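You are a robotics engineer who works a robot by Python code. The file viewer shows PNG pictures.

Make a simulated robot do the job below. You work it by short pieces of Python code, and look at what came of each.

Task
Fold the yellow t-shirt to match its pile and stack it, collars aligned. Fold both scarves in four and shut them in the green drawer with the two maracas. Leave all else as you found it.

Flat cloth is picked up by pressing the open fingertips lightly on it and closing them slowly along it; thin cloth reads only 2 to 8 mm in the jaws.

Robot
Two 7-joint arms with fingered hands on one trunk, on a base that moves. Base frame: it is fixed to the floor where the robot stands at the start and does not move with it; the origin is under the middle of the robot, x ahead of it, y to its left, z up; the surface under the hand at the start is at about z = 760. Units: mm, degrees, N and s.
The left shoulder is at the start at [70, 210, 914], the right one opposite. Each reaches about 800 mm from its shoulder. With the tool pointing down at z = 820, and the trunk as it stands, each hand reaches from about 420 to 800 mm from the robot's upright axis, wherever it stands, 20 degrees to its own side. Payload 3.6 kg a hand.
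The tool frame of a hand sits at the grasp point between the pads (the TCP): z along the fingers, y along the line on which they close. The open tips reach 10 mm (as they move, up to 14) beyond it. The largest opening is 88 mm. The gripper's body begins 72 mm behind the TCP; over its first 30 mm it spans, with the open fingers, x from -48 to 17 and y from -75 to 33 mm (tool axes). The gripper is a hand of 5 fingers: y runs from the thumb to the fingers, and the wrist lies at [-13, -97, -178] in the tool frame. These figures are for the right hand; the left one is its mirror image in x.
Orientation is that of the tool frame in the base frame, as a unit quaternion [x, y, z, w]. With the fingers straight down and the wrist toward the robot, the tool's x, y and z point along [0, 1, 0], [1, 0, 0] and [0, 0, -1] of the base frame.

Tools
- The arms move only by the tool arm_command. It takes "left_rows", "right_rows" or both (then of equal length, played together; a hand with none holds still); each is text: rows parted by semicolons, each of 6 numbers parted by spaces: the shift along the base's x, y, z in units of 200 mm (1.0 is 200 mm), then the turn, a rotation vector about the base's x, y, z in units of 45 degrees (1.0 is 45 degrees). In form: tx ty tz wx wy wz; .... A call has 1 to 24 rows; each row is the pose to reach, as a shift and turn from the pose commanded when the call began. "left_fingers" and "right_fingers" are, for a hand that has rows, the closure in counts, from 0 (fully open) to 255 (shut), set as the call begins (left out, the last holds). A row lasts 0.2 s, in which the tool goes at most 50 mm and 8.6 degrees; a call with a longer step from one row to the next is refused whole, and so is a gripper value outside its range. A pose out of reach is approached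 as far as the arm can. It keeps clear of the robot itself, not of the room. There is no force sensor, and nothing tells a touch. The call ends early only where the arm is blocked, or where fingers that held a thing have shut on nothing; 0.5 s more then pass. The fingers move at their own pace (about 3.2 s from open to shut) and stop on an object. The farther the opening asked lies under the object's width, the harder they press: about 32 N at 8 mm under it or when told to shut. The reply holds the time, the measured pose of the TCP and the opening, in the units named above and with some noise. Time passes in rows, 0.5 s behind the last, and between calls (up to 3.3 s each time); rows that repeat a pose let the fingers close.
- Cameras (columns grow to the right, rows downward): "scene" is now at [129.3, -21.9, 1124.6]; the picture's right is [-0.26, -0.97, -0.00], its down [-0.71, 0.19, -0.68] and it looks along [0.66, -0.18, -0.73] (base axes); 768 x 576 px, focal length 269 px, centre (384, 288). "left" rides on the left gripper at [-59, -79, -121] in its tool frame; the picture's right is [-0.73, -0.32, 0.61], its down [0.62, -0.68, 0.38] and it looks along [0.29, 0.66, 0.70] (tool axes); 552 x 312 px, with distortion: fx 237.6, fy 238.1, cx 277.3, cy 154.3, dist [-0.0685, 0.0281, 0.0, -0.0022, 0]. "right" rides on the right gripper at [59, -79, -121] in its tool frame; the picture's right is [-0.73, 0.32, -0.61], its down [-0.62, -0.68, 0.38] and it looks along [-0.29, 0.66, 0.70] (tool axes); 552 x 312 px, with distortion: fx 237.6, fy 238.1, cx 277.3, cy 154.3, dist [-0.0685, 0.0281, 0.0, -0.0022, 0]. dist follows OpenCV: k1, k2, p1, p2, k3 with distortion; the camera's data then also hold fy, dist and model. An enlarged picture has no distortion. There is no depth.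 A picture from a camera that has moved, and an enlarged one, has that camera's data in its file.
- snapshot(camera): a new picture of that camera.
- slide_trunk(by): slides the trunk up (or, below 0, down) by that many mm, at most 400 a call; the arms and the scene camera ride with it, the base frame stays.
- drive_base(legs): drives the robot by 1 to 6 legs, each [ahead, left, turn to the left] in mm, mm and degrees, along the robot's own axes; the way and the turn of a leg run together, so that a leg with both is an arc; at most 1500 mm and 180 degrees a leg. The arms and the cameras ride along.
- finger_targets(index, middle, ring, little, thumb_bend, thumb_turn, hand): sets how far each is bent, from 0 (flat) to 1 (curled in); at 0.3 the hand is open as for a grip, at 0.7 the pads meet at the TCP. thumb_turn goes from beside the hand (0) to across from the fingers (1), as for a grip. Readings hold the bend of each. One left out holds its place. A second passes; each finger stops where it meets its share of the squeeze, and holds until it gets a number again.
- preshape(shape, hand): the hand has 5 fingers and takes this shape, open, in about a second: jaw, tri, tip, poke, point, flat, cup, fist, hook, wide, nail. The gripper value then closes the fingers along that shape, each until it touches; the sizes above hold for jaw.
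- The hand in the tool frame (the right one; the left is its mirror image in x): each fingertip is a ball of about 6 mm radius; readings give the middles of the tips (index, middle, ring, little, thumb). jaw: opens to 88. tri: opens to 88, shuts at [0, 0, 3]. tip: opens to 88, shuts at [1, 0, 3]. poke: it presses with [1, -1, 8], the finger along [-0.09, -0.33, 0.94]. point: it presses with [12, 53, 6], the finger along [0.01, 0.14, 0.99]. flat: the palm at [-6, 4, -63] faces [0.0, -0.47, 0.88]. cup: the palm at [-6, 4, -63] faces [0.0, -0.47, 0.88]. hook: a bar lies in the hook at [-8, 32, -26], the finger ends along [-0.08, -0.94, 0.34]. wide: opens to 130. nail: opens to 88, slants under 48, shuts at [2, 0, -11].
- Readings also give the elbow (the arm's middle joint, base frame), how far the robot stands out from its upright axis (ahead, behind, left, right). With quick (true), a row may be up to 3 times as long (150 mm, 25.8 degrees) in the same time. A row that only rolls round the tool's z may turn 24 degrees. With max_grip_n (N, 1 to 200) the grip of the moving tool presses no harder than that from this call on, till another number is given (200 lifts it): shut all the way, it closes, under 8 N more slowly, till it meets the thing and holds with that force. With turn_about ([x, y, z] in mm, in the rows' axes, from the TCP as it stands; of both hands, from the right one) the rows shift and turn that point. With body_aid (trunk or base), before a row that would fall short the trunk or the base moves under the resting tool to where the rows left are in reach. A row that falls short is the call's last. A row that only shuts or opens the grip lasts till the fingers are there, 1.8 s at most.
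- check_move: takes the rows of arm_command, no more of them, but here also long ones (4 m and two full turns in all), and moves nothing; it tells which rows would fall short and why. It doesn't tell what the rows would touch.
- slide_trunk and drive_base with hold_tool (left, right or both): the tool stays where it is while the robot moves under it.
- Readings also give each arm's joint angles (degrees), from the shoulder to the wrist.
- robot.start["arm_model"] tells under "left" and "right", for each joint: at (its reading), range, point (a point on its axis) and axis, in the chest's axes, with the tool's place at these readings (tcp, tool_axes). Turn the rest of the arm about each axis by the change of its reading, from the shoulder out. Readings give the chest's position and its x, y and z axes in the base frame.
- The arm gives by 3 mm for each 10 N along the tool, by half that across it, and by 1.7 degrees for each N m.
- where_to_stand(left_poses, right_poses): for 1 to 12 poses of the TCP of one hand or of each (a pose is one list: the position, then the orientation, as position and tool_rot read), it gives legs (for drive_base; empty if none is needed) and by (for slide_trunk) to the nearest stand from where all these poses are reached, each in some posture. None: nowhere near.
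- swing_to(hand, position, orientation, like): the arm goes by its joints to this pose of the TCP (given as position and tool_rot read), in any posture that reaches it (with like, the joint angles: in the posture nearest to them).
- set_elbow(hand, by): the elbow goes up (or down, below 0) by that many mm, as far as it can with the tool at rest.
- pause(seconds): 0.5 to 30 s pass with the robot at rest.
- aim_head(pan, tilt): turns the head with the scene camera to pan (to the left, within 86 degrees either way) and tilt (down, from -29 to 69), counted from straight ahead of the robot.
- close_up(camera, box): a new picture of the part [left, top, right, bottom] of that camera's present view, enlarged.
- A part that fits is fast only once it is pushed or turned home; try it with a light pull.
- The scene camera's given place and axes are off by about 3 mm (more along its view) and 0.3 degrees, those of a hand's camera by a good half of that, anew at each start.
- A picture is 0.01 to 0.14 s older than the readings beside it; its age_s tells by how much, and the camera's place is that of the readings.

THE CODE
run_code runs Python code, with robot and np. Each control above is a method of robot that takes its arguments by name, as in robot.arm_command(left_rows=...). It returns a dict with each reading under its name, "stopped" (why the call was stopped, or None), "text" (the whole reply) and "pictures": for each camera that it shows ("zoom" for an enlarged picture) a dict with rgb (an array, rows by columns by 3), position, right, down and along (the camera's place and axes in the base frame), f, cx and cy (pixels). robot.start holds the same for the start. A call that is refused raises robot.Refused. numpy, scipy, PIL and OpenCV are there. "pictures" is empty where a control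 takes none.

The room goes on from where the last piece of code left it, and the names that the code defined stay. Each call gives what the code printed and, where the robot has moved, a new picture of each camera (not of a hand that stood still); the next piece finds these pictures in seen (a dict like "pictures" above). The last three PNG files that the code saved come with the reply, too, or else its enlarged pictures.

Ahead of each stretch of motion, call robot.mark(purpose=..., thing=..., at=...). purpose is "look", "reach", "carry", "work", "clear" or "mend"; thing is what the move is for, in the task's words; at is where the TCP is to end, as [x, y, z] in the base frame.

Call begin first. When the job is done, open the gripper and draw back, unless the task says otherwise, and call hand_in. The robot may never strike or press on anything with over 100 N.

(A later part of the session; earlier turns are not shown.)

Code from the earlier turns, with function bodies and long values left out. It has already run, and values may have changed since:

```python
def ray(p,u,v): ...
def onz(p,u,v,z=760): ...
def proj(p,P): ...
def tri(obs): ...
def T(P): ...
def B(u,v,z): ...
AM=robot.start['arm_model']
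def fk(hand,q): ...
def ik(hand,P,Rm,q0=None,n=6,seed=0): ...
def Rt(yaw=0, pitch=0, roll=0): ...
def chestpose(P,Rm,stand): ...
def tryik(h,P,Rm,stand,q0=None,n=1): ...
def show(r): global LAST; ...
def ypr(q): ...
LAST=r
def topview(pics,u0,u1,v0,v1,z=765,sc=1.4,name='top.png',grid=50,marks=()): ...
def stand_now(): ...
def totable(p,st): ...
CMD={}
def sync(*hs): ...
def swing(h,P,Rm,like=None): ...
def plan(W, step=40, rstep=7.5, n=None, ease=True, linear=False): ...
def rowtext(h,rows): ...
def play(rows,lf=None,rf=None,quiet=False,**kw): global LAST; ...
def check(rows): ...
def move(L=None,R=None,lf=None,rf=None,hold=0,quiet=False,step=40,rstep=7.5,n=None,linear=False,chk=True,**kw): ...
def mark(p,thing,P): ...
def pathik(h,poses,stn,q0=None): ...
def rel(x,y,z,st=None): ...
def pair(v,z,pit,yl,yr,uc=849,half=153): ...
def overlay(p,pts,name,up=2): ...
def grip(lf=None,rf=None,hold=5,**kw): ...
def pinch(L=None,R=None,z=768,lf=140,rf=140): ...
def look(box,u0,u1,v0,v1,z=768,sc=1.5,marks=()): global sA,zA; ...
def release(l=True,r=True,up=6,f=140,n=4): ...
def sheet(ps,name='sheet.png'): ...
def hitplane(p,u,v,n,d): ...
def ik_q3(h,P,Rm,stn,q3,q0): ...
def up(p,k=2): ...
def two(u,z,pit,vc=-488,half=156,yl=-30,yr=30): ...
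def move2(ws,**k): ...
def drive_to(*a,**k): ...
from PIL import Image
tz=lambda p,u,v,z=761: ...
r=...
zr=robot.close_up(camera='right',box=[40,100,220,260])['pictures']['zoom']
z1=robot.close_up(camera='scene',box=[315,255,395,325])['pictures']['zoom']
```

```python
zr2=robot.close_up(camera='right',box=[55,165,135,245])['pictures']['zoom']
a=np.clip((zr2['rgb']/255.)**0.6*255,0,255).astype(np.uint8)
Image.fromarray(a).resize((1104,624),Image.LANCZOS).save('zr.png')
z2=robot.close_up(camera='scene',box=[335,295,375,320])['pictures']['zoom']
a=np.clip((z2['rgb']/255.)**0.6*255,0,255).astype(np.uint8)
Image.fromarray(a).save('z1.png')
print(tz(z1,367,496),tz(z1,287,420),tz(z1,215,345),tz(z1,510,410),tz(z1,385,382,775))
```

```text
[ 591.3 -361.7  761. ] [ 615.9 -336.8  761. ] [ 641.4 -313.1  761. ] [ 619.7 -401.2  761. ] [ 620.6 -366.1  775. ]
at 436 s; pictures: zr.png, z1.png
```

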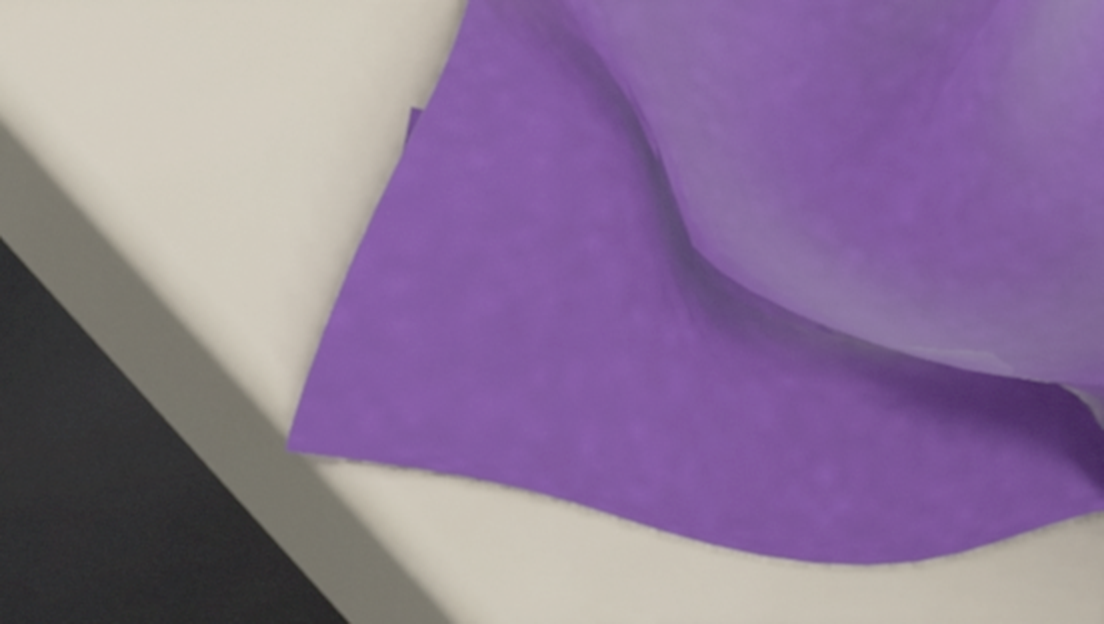

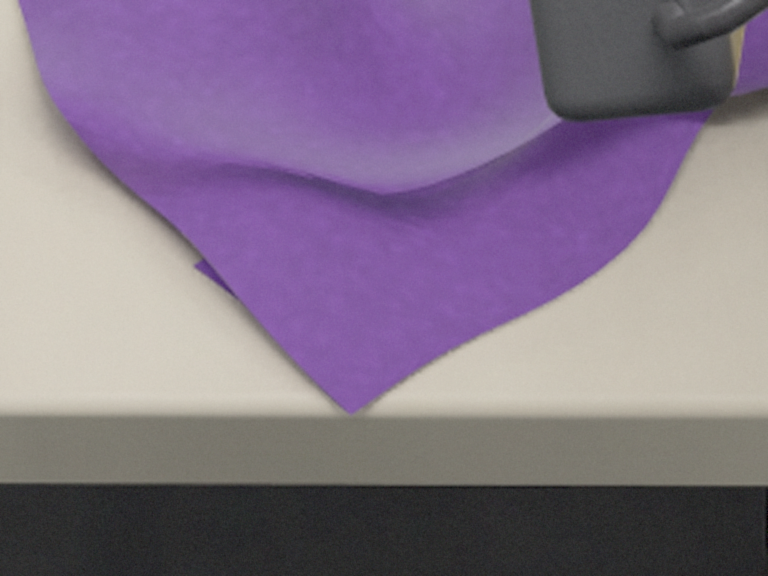

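```python
mark('mend','purple scarf',[628,-361,767])
r=move(R=[([630,-385,825],Rt(12,8)),([628,-361,790],Rt(8,6)),([628,-361,767],None)],rf=152,step=22,quiet=True)
print(r['right_position'][2],r['right_fingertips'])
r=grip(None,255,hold=1,max_grip_n=15)
print(r['right_fingertips'])
r=move(R=[([630,-366,790],None),([640,-400,825],Rt(14,10))],step=25)
look(None,580,900,-660,-200,z=765,sc=1.8)
```

```text
772.4 [[5.0, 23.0, 3.7], [-8.6, 23.9, 2.9], [-23.3, 24.6, 0.1], [-36.2, 26.2, -9.7], [-0.9, -24.3, 2.0]]
t 440.6 stopped None base [ 167.9 -436.1] 0.5 zc 1119.6
  left [ 789.1 -235.7  901.1] ypr [-61.9  14.1  -0.1] gap 0.0 q [ 67.7  46.3 -65.3  73.5 109.6 -55.4 -49.7] el [ 454.6  -21.6 1043. ]
  right [ 626.8 -360.   771.6] ypr [ 7.9  5.9 -0. ] gap 0.0 q [  83.     5.6 -117.1  103.5   30.9  -75.4  111.1] el [ 545.4 -649.7 1069. ]
  >> ["right joints allow a turn about the tool's z of: [70.0, -180.0]"]
[[6.3, 1.5, 3.0], [-8.6, 1.2, 3.3], [-24.6, 1.1, 0.9], [-35.1, 0.6, -10.2], [0.3, -9.8, 1.2]]
t 441.9 stopped None base [ 167.9 -436.1] 0.5 zc 1118.1
  left [ 789.7 -235.6  900.9] ypr [-61.9  14.1  -0.2] gap 0.0 q [ 67.8  46.5 -65.2  73.8 109.6 -55.4 -49.5] el [ 454.3  -20.6 1043. ]
  right [ 639.2 -399.6  825.7] ypr [13.9 10.  -0.1] gap 0.0 q [  91.5   16.  -117.4  115.6   28.6  -72.2  107.6] el [ 543.9 -705.1 1113. ]
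  >> ["right joints allow a turn about the tool's z of: [90.0, -210.0]"]
at 442 s; pictures: scene, right, top.png, z.png
```

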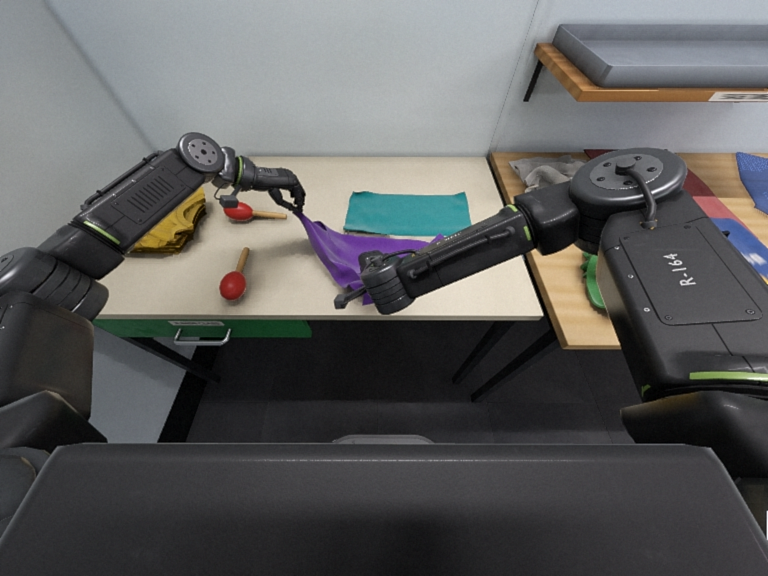

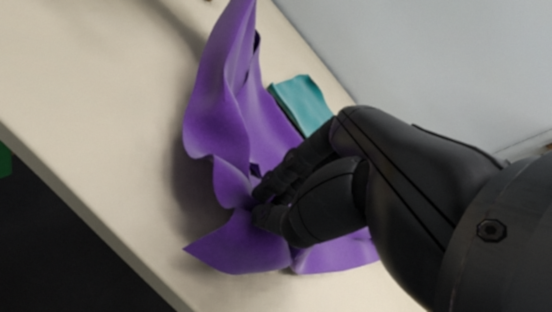

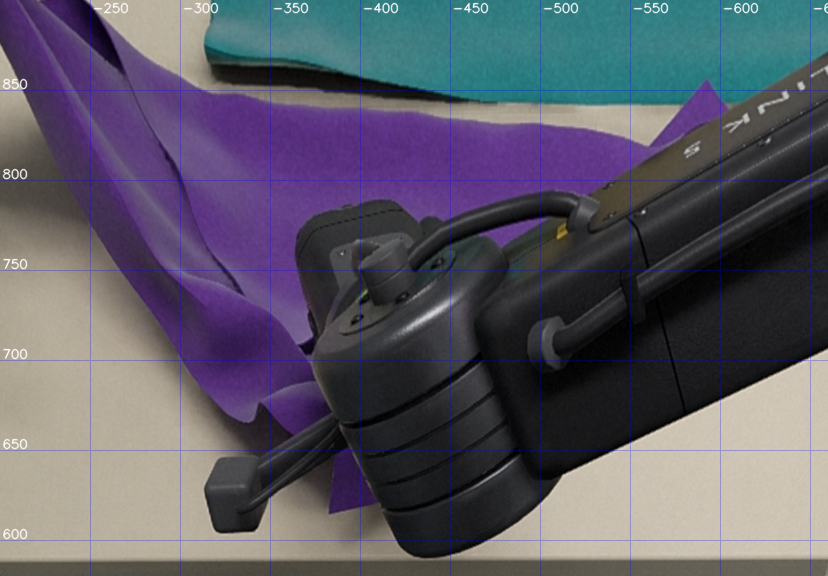

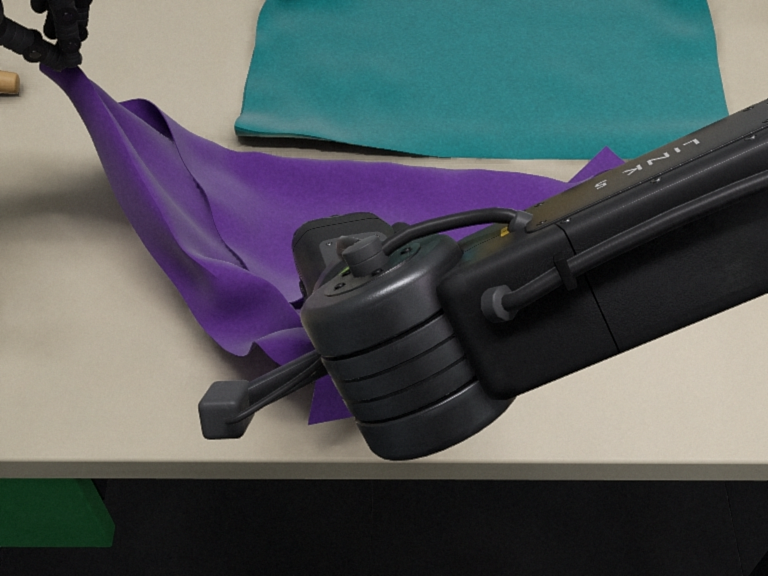

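```python
mark('work','purple scarf',[735,-578,1165])
r=move(L=[([755,-255,960],Rt(-52,22)),([730,-285,1060],Rt(-40,34)),([735,-302,1165],Rt(-30,45))],
       R=[([665,-475,930],Rt(24,20)),([705,-550,1055],Rt(32,34)),([735,-578,1165],Rt(35,45))],step=35,hold=2)
zs=robot.close_up(camera='scene',box=[250,20,520,320])['pictures']['zoom']
Image.fromarray(zs['rgb']).save('z.png')
```

```text
t 445.9 stopped None base [ 167.9 -436.1] 0.5 zc 1118.4
  left [ 734.3 -302.6 1165.2] ypr [-29.9  45.   -0.3] gap 0.0 q [ 78.1  58.  -54.6 120.1  50.6 -44.9  42. ] el [ 417.8   22.3 1097. ]
  right [ 734.8 -578.4 1165.4] ypr [34.9 45.1  0.3] gap 0.0 q [ 136.2   61.6 -124.9  117.8   40.9  -15.2   71.8] el [ 370.1 -904.6 1228. ]
  >> ["left joints allow a turn about the tool's z of: [170.0, -170.0]", "right joints allow a turn about the tool's z of: [180.0, -360.0]"]
at 447 s; pictures: scene, right, left, z.png
```

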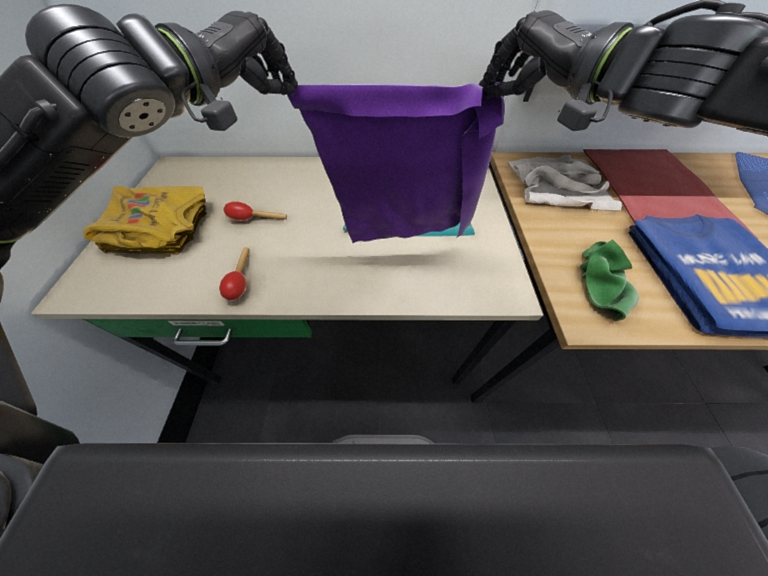

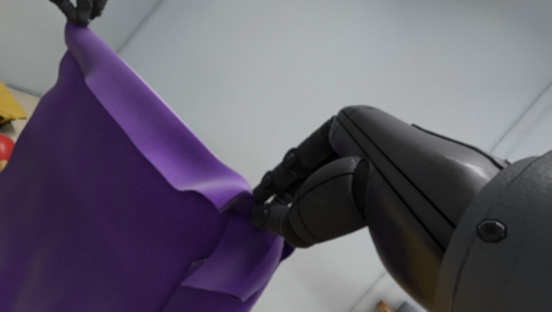

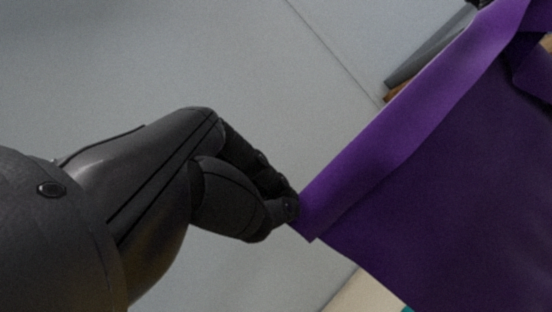

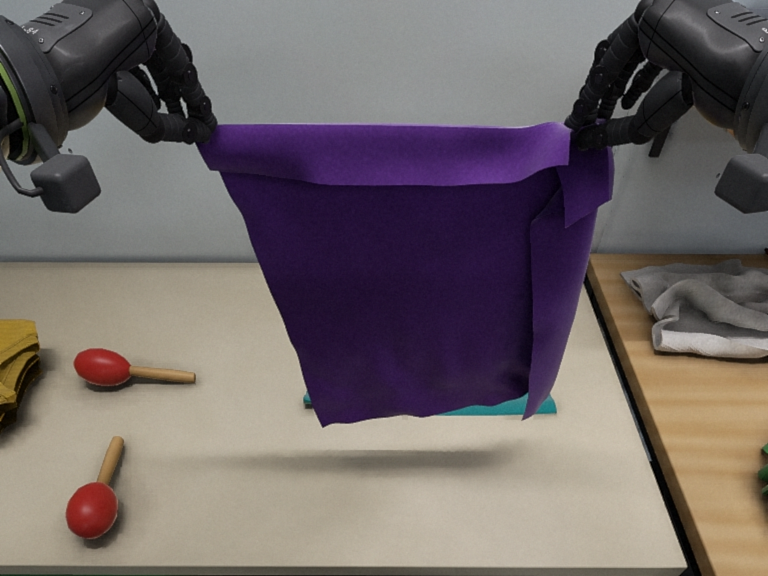

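```python
mark('work','purple scarf',[790,-578,1130])
r=move(L=[([790,-302,1130],Rt(-35,38))],R=[([790,-577,1130],Rt(88,22))],step=30,hold=2)
zs=robot.close_up(camera='scene',box=[270,50,540,320])['pictures']['zoom']
Image.fromarray(zs['rgb']).save('z.png')
```

```text
t 449.6 stopped None base [ 167.9 -436.1] 0.5 zc 1118.8
  left [ 788.9 -302.1 1130.4] ypr [-35.   38.3   0. ] gap 0.0 q [ 80.5  52.1 -60.3 104.   66.7 -40.2  21.5] el [ 444.1    1.5 1099. ]
  right [ 789.7 -576.7 1130.7] ypr [87.7 22.1  0. ] gap 0.0 q [ 117.2   27.  -126.1   44.4    0.7   80.    98.7] el [ 502.9 -763.9 1234. ]
  >> ["left joints allow a turn about the tool's z of: [90.0, -160.0]", "right joints allow a turn about the tool's z of: [60.0, 0.0]"]
at 451 s; pictures: scene, right, left, z.png
```

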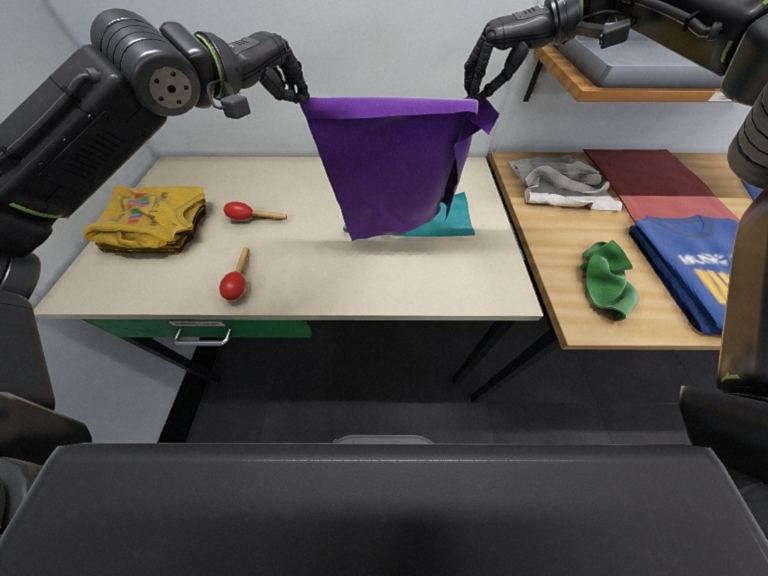

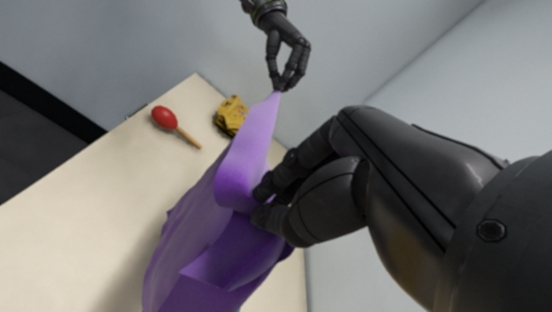

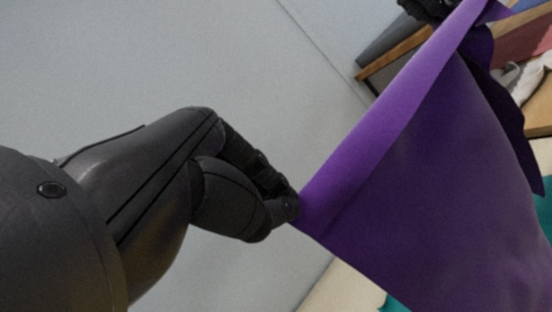

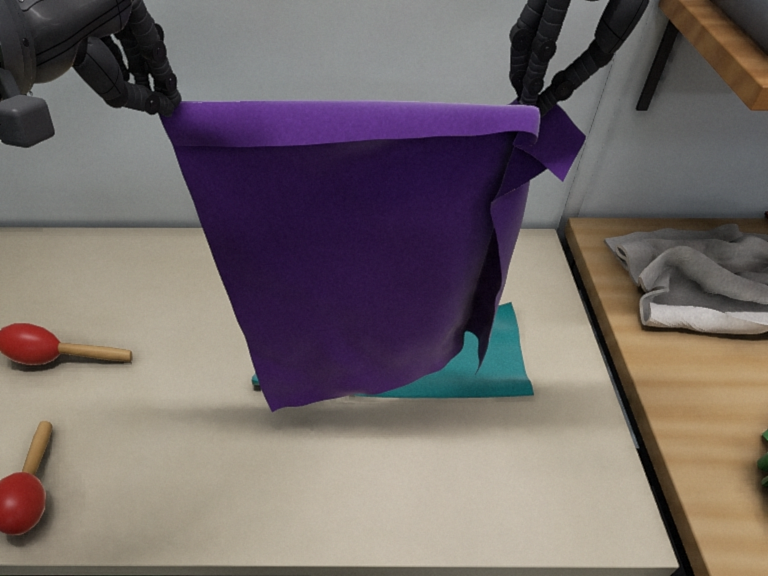

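```python
mark('mend','purple scarf',[662,-650,778])
r=move(L=[([765,-325,1070],Rt(-36,34)),([735,-385,975],Rt(-38,26)),([725,-440,915],Rt(-40,20)),([728,-425,890],Rt(-40,18))],
       R=[([745,-595,1050],Rt(85,20)),([690,-645,920],Rt(80,14)),([662,-680,820],Rt(75,8)),([662,-655,778],Rt(72,4))],step=30,hold=1)
look(None,580,900,-800,-300,z=765,sc=1.8)
```

```text
t 454.8 stopped None base [ 167.9 -436.1] 0.5 zc 1118.1
  left [ 726.8 -425.8  890.7] ypr [-40.1  17.9   0.1] gap 0.0 q [ 65.2  36.6 -75.2 107.1  41.  -47.3  37.4] el [ 478.7  -64.7 1015. ]
  right [ 661.4 -655.9  778.5] ypr [71.8  4.3  0.1] gap 0.0 q [  94.2   57.  -127.5   95.4  -41.7   28.7  108.1] el [ 430.5 -890.3 1114. ]
  >> ["left joints allow a turn about the tool's z of: [140.0, -40.0]", "right joints allow a turn about the tool's z of: [20.0, -110.0]"]
at 455 s; pictures: scene, right, left, top.png, z.png
```

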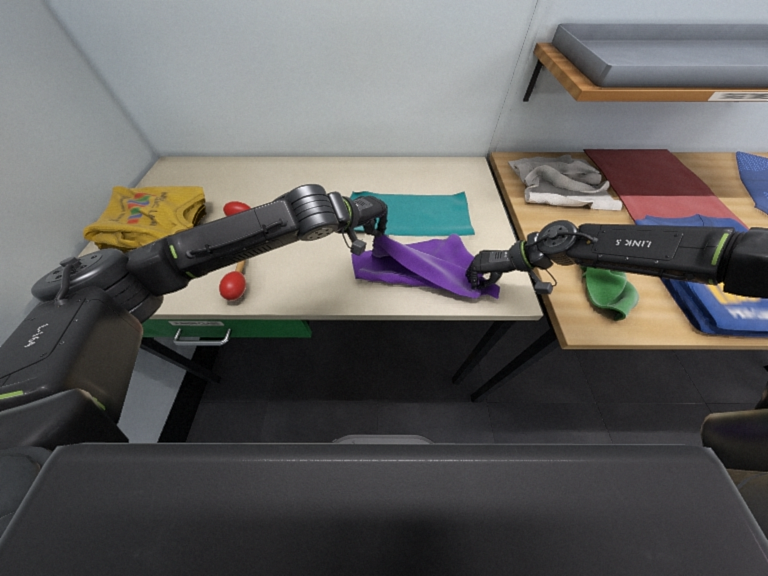

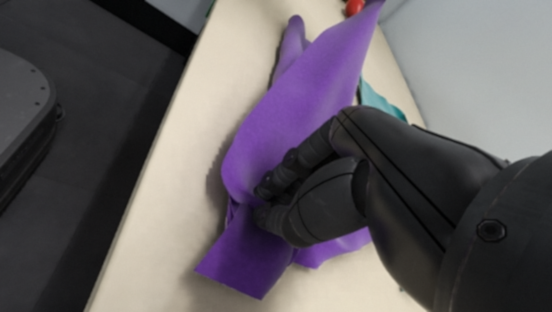

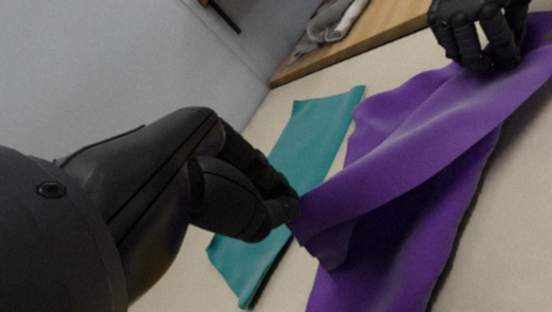

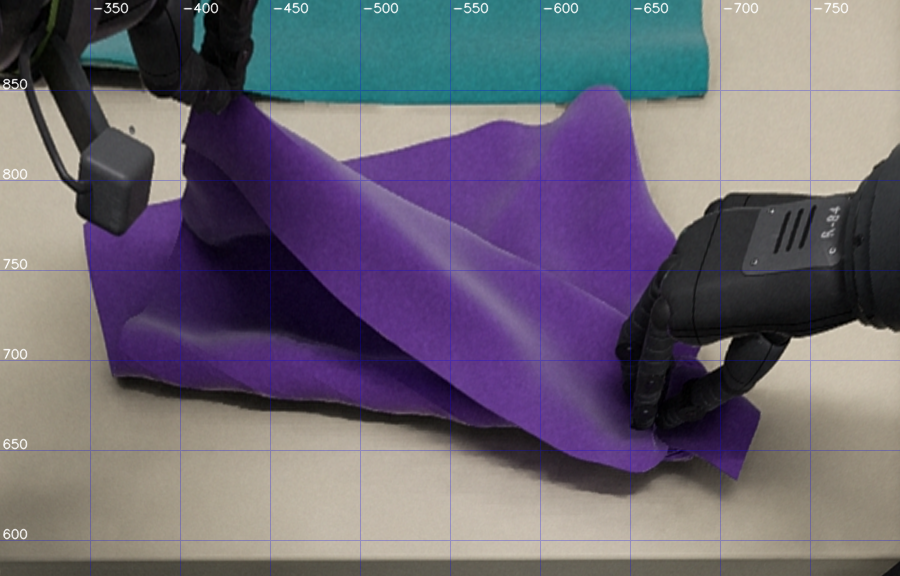

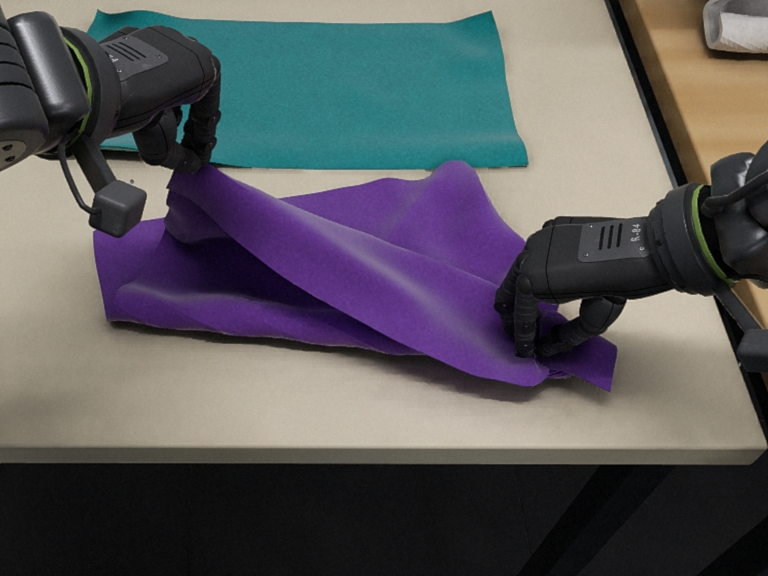

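```python
mark('mend','purple scarf',[655,-700,830])
r=move(R=[([662,-656,782],None),([662,-660,792],None),([660,-675,815],None),([660,-700,835],Rt(68,5))],rf=160,n=8)
zr=robot.close_up(camera='right',box=[120,70,330,260])['pictures']['zoom']
Image.fromarray(zr['rgb']).resize((1104,624),Image.LANCZOS).save('zr.png')
look([440,250,530,315],590,780,-780,-560,z=763,sc=4)
```

```text
t 458.3 stopped None base [ 167.9 -436.1] 0.5 zc 1117.9
  left [ 726.9 -425.9  890.6] ypr [-40.1  17.9   0.1] gap 0.0 q [ 65.3  36.5 -75.2 107.   41.  -47.3  37.4] el [ 478.7  -64.7 1015. ]
  right [ 659.4 -700.1  835.4] ypr [67.8  5.2 -0. ] gap 32.6 q [ 101.7   67.  -125.9   99.3  -46.8   36.3  114.5] el [ 385.5 -919.1 1130. ]
  >> ["right joints allow a turn about the tool's z of: [20.0, -80.0]"]
at 460 s; pictures: scene, right, zr.png, top.png, z.png
```

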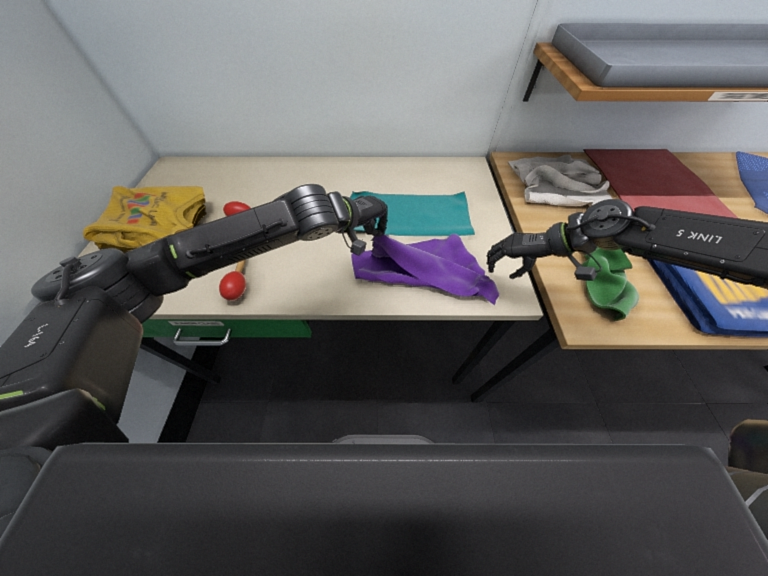

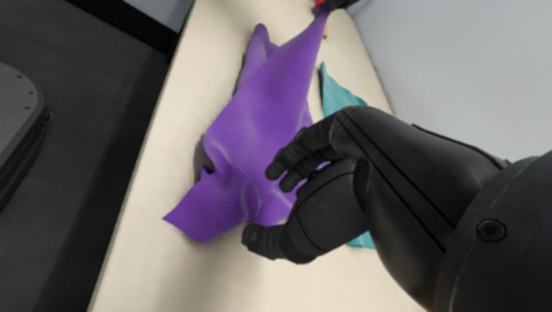

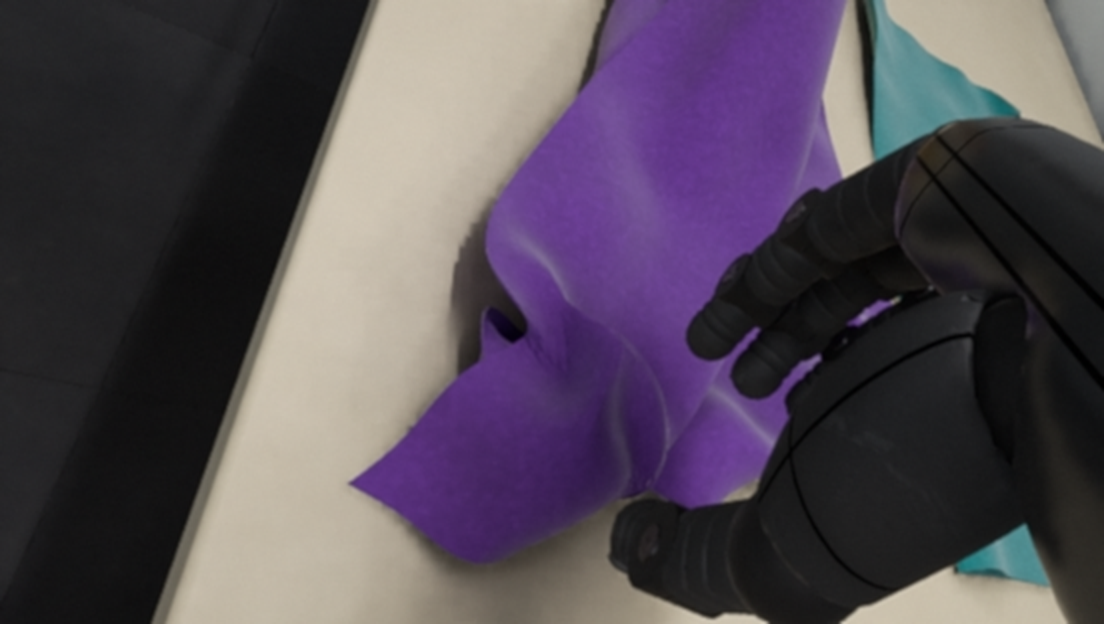

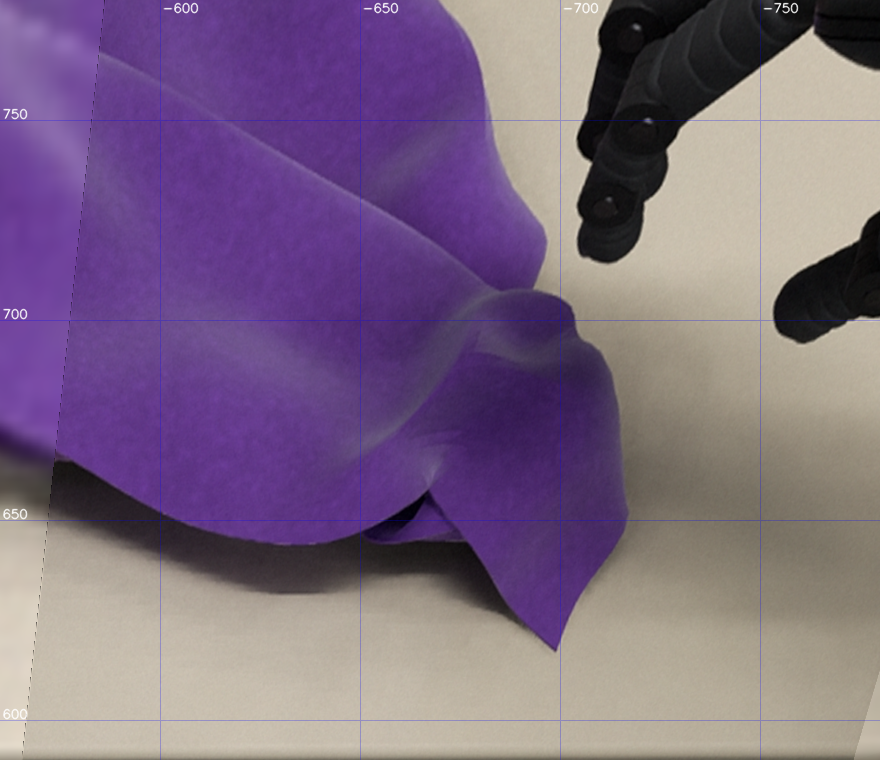

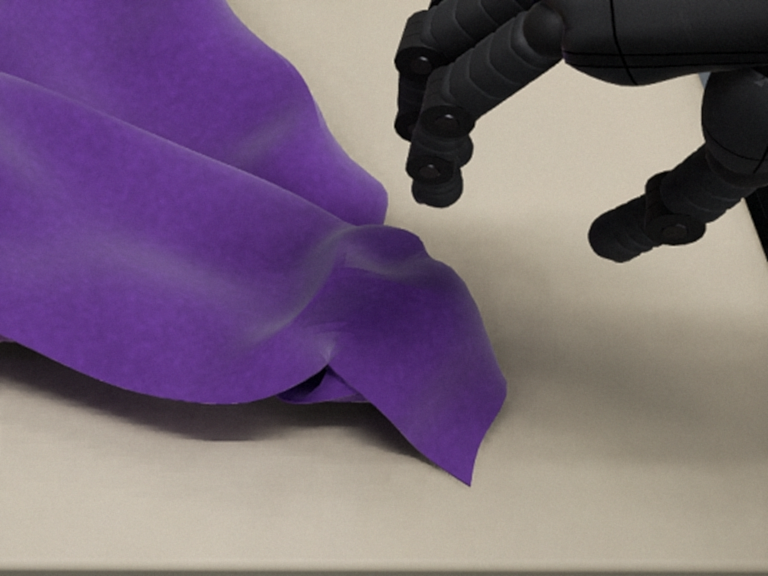

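```python
X,e=tri([(zA,471,486),(zr,350/2,484/2)]);print('tip',T(X),e)
X,e=tri([(zA,506,388),(zr,480/2,562/2)]);print('side',T(X),e)
X,e=tri([(zA,328,366),(zr,527/2,333/2)]);print('kink',T(X),e)
mark('mend','purple scarf',[652,-693,767])
r=move(R=[([654,-696,812],Rt(20,6)),([652,-693,788],Rt(10,6)),([652,-693,767],None)],rf=163,step=22,quiet=True)
print(r['right_position'][2],r['right_fingertips'])
r=grip(None,255,hold=1,max_grip_n=15)
print(r['right_fingertips'])
r=move(R=[([653,-693,790],None),([660,-692,830],Rt(16,10))],step=25)
look([420,220,540,315],590,780,-780,-560,z=763,sc=3)
```

```text
tip [ 616.7 -700.   761.8] [1.2912904835849912, 1.2912904835849968]
side [ 647.4 -714.6  766.5] [0.1952145228654951, 0.19521452286545446]
kink [ 645.1 -659.5  780.9] [0.1902563614156572, 0.19025636141576027]
772.3 [[4.7, 21.7, 3.3], [-9.5, 21.0, 3.0], [-22.8, 23.1, -0.3], [-35.6, 24.9, -10.0], [-0.4, -22.5, 1.4]]
t 466.8 stopped None base [ 167.9 -436.1] 0.5 zc 1118.7
  left [ 726.3 -424.9  891. ] ypr [-40.   18.   -0.1] gap 0.0 q [ 64.9  36.4 -74.9 106.7  41.  -47.3  37. ] el [ 479.   -65.7 1014. ]
  right [ 650.7 -692.7  771.7] ypr [9.8 6.1 0. ] gap 0.0 q [  -0.1   13.5    6.9  118.5 -158.4   76.3  172.1] el [ 269.9 -722.5  821. ]
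  >> ["right joints allow a turn about the tool's z of: [0.0, -360.0]"]
[[9.0, 0.0, 3.4], [-12.2, 2.2, 4.8], [-22.4, -0.7, 0.8], [-36.1, 0.5, -10.1], [0.3, -9.6, 2.8]]
t 468.7 stopped None base [ 167.9 -436.1] 0.5 zc 1119.1
  left [ 726.9 -425.5  890.7] ypr [-40.   17.9  -0.1] gap 0.0 q [ 64.8  36.4 -74.9 106.9  40.9 -47.3  37.1] el [ 479.   -65.7 1014. ]
  right [ 659.8 -692.   830.3] ypr [15.9  9.7  0.1] gap 0.0 q [   4.4   19.6    7.4  122.6 -148.7   80.9  172.1] el [ 292.8 -753.6  835. ]
  >> ["right joints allow a turn about the tool's z of: [0.0, -360.0]"]
at 469 s; pictures: scene, right, top.png, z.png
```

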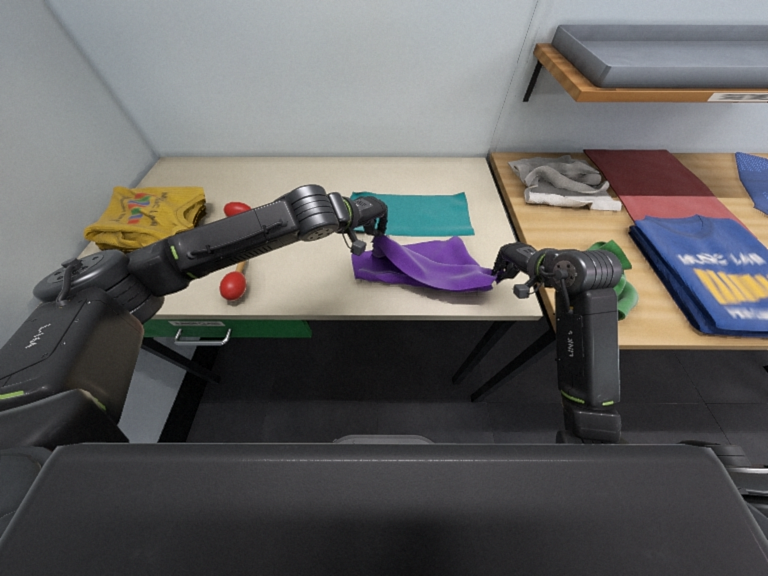

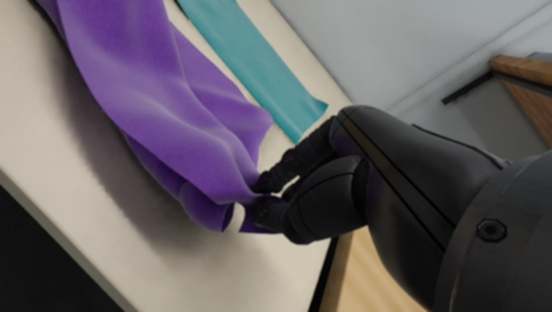

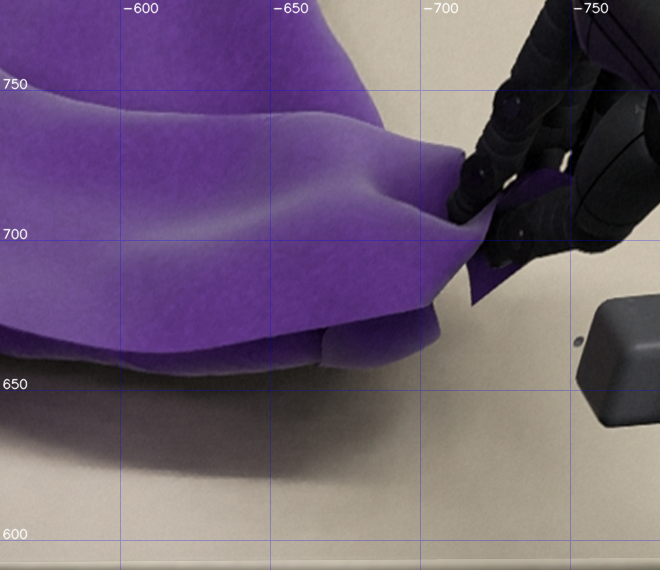

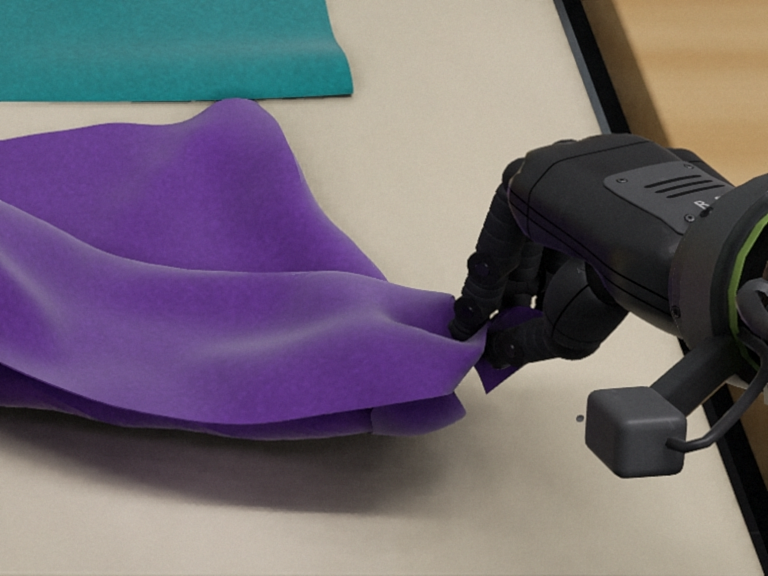

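```python
mark('work','purple scarf',[760,-598,1160])
r=move(L=[([725,-380,970],Rt(-36,26)),([735,-325,1070],Rt(-32,36)),([760,-296,1160],Rt(-30,44))],
       R=[([685,-665,940],Rt(24,22)),([725,-620,1065],Rt(30,35)),([760,-598,1160],Rt(32,44))],step=35,hold=2)
zs=robot.close_up(camera='scene',box=[260,40,530,320])['pictures']['zoom']
Image.fromarray(zs['rgb']).save('z.png')
```

```text
right hand would fall short: row 3, 4, 5, 6, 7, 8, 9, 10, 11, 12 (row 3: joint 6, 7 at its end (1 is at the shoulder); short by 24.0 mm and 2.0 degrees; another posture of the arm reaches the last pose; with body_aid the robot looks for a place from which the rows are in reach)
left fingertips at the last pose, as now bent (base frame): [[655.0, -490.0, 1160.0], [662.0, -481.0, 1158.0], [671.0, -468.0, 1160.0], [676.0, -455.0, 1168.0], [652.0, -485.0, 1157.0]]
right fingertips at the last pose, as now bent (base frame): [[576.0, -767.0, 1159.0], [583.0, -786.0, 1158.0], [582.0, -798.0, 1160.0], [580.0, -813.0, 1168.0], [572.0, -778.0, 1152.0]]
Traceback (most recent call last):
  File "code133", line 2, in <module>
    r=move(L=[([725,-380,970],Rt(-36,26)),([735,-325,1070],Rt(-32,36)),([760,-296,1160],Rt(-30,44))],
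  File "code12", line 70, in move
    print(c['text']);raise RuntimeError('unreachable')
                     ^^^^^^^^^^^^^^^^^^^^^^^^^^^^^^^^^
RuntimeError: unreachable
at 469 s; pictures: scene
```

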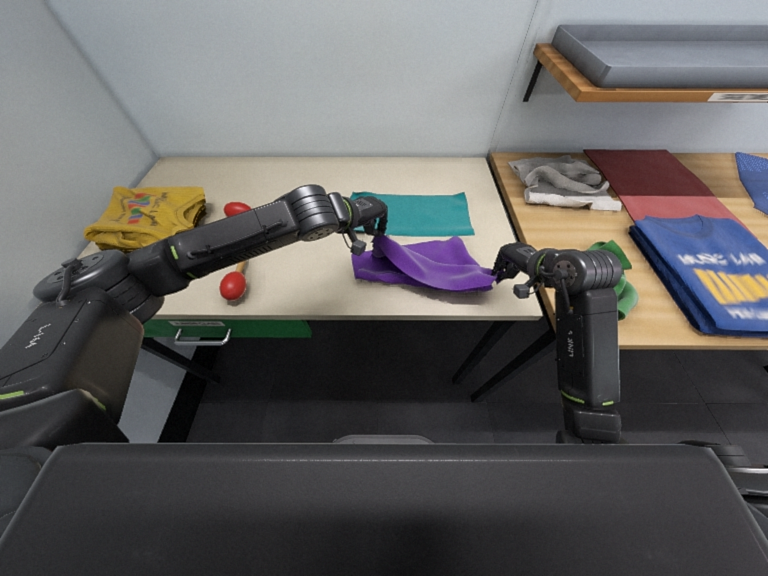

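```python
print([a for a in AM['right']['range']])
def tchk(W,**k):
    rows=plan(W,**k);N=len(next(iter(rows.values())));idx=sorted(set(np.round(np.linspace(0,N-1,min(N,24))).astype(int)))
    c=robot.check_move(**{h+'_rows':rowtext(h,[rows[h][i] for i in idx]) for h in rows})
    return [l[:260] for l in c['text'].split('\n') if 'fingertips' not in l]
for ym,pm in [(40,15),(55,15),(70,15),(55,30),(70,30),(40,40)]:
    print(ym,pm,tchk({'right':[([680,-670,900],Rt(ym,pm)),([725,-620,1065],Rt((ym+32)/2,38)),([760,-598,1160],Rt(32,44))]},step=35))
stn=stand_now()
q=np.array(LAST['right_joint angles'])
for q3 in [7,-20,-50,-80,-100,-120,-135]:
    o=ik_q3('right',CMD['right'][0],CMD['right'][1],stn,q3,q);q=o[1];print(q3,o)
```

```text
[[-66.0, 170.0], [-23.0, 147.0], [-147.0, 147.0], [2.0, 144.0], [-164.0, 164.0], [-81.0, 81.0], [-172.0, 172.0]]
40 15 ['right hand would fall short: row 12, 13 (row 12: joint 6, 7 at its end (1 is at the shoulder); short by 23.0 mm and 1.0 degrees; another posture of the arm reaches the last pose; with body_aid the robot looks for a place from which the rows are in reach)']
55 15 ['right hand would fall short: row 15 (row 15: joint 6, 7 at its end (1 is at the shoulder); short by 17.0 mm and 2.0 degrees; another posture of the arm reaches the last pose; with body_aid the robot looks for a place from which the rows are in reach)']
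70 15 ['right hand would fall short: row 17 (row 17: joint 6, 7 at its end (1 is at the shoulder); short by 15.0 mm and 3.0 degrees; another posture of the arm reaches the last pose; with body_aid the robot looks for a place from which the rows are in reach)']
55 30 ['right hand would fall short: row 15 (row 15: joint 6, 7 at its end (1 is at the shoulder); short by 18.0 mm and 2.0 degrees; another posture of the arm reaches the last pose; with body_aid the robot looks for a place from which the rows are in reach)']
70 30 ['right hand would fall short: row 17 (row 17: joint 6, 7 at its end (1 is at the shoulder); short by 14.0 mm and 3.0 degrees; another posture of the arm reaches the last pose; with body_aid the robot looks for a place from which the rows are in reach)']
40 40 ['right hand would fall short: row 14, 15 (row 14: joint 6, 7 at its end (1 is at the shoulder); short by 23.0 mm and 1.0 degrees; another posture of the arm reaches the last pose; with body_aid the robot looks for a place from which the rows are in reach)']
7 (np.float64(0.0), array([   4.,   20.,    7.,  122., -149.,   80.,  172.]), array([ 293., -754.,  835.]))
-20 (np.float64(0.6), array([   4.,   20.,    7.,  122., -149.,   80.,  172.]), array([ 293., -754.,  836.]))
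-50 (np.float64(1.2), array([   4.,   20.,    7.,  122., -149.,   80.,  172.]), array([ 293., -755.,  836.]))
-80 (np.float64(1.8), array([   4.,   20.,    7.,  122., -149.,   80.,  172.]), array([ 293., -755.,  836.]))
-100 (np.float64(2.3), array([   4.,   20.,    7.,  122., -149.,   80.,  172.]), array([ 294., -755.,  836.]))
-120 (np.float64(2.7), array([   4.,   20.,    7.,  122., -149.,   80.,  172.]), array([ 294., -756.,  836.]))
-135 (np.float64(3.0), array([   4.,   20.,    7.,  122., -149.,   80.,  172.]), array([ 294., -756.,  836.]))
at 469 s; pictures: scene
```

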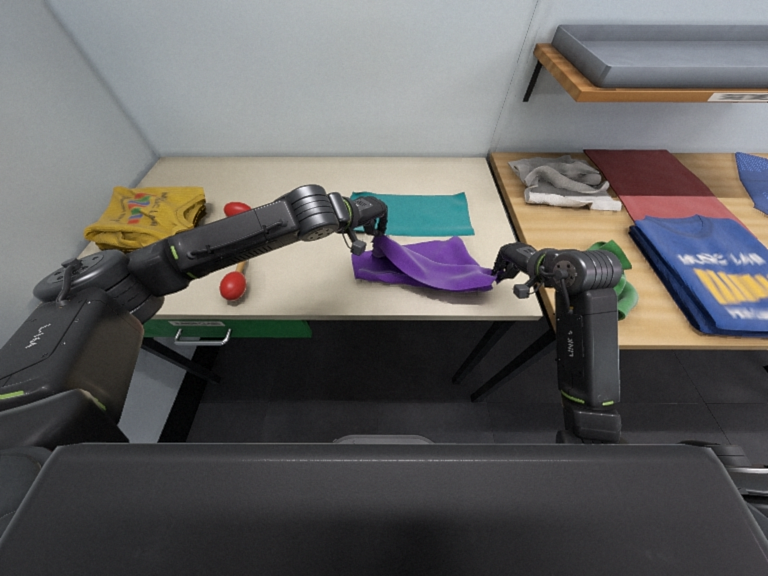

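```python
def twoP(u,z,pit,vc=-447,half=151,yl=-35,yr=50): return two(u,z,pit,vc,half,yl,yr)
D=-212
Sl=[twoP(u+D,z,p) for u,z,p in [(1040,1135,42),(1030,1118,40),(980,1085,36),(900,1012,28),(832,940,18),(822,912,14),(860,905,10),(925,865,4),(975,812,-2),(990,788,-5),(997,776,-5)]]
lift=[(([725,-380,970],Rt(-36,26)),([685,-665,930],Rt(45,20))),(([735,-325,1070],Rt(-35,36)),([725,-620,1065],Rt(50,35))),twoP(770,1155,44)]
W=lift+Sl
res=tchk({'left':[w[0] for w in W],'right':[w[1] for w in W]},step=35);print(res)
if 'every row is in reach' in res[0]:
    mark('work','purple scarf',[770,-598,1155])
    r=move2(lift,step=35,hold=2)
    zs=robot.close_up(camera='scene',box=[260,40,530,320])['pictures']['zoom']
    Image.fromarray(zs['rgb']).save('z.png')
```

```text
['every row is in reach']
t 471.9 stopped None base [ 167.9 -436.1] 0.5 zc 1117.6
  left [ 769.1 -296.1 1155.9] ypr [-35.3  44.    0.4] gap 0.0 q [ 81.   56.5 -59.7 109.4  63.9 -36.   26.5] el [ 426.6   16.4 1103. ]
  right [ 770.2 -597.9 1155.2] ypr [49.9 44.  -0. ] gap 0.0 q [  55.2   33.   -10.8   98.2 -100.4   66.6  163.4] el [ 472.5 -808.4  992. ]
  >> ["left joints allow a turn about the tool's z of: [10.0, -180.0]", "right joints allow a turn about the tool's z of: [10.0, -60.0]"]
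at 473 s; pictures: scene, right, left, z.png
```

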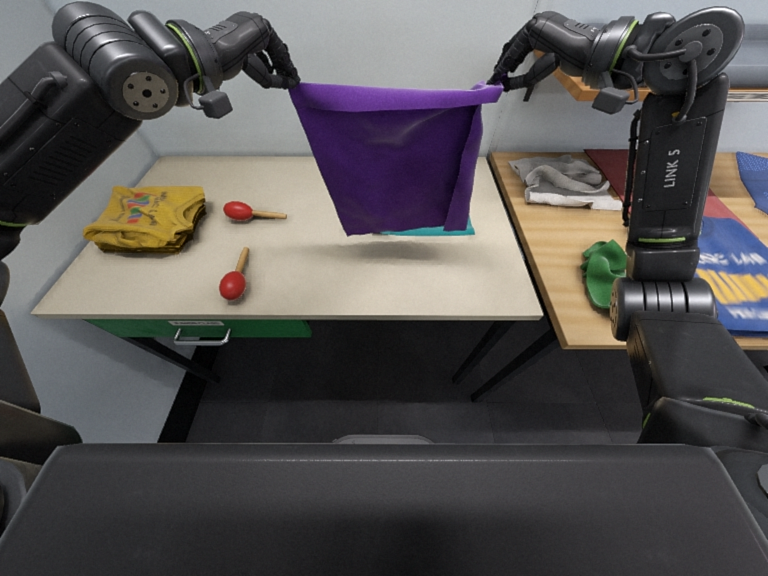

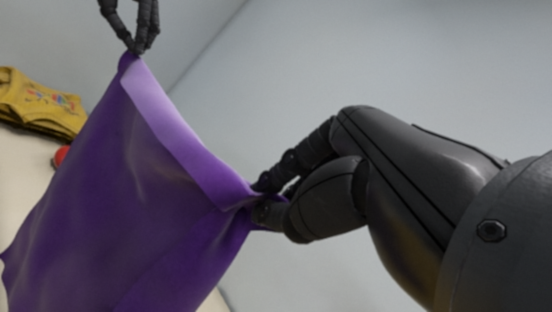

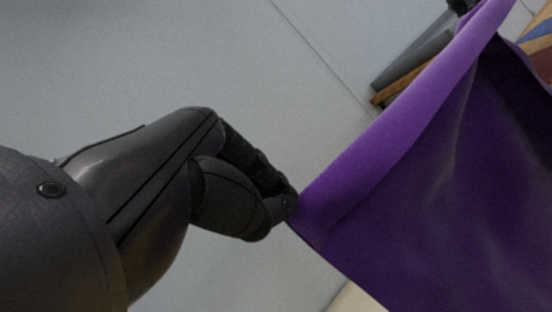

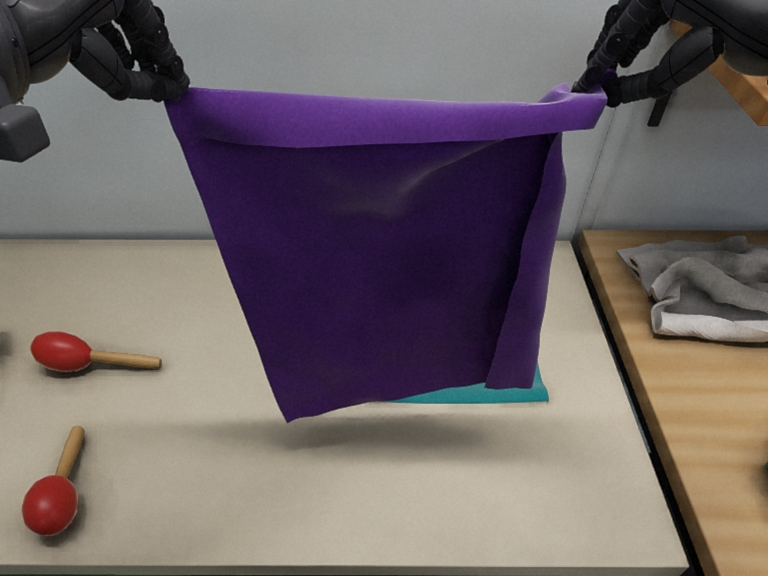

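```python
def gam(a,g=0.6): return np.clip((a/255.)**g*255,0,255).astype(np.uint8)
z1=robot.close_up(camera='scene',box=[445,65,525,145])['pictures']['zoom']
Image.fromarray(gam(z1['rgb'])).save('z1.png')
zr=robot.close_up(camera='right',box=[150,140,330,300])['pictures']['zoom']
Image.fromarray(gam(zr['rgb'])).resize((1104,624),Image.LANCZOS).save('zr.png')
zl=robot.close_up(camera='left',box=[400,0,552,150])['pictures']['zoom']
Image.fromarray(gam(zl['rgb'])).resize((1104,624),Image.LANCZOS).save('zl.png')
```

```text
at 475 s; pictures: z1.png, zr.png, zl.png
```

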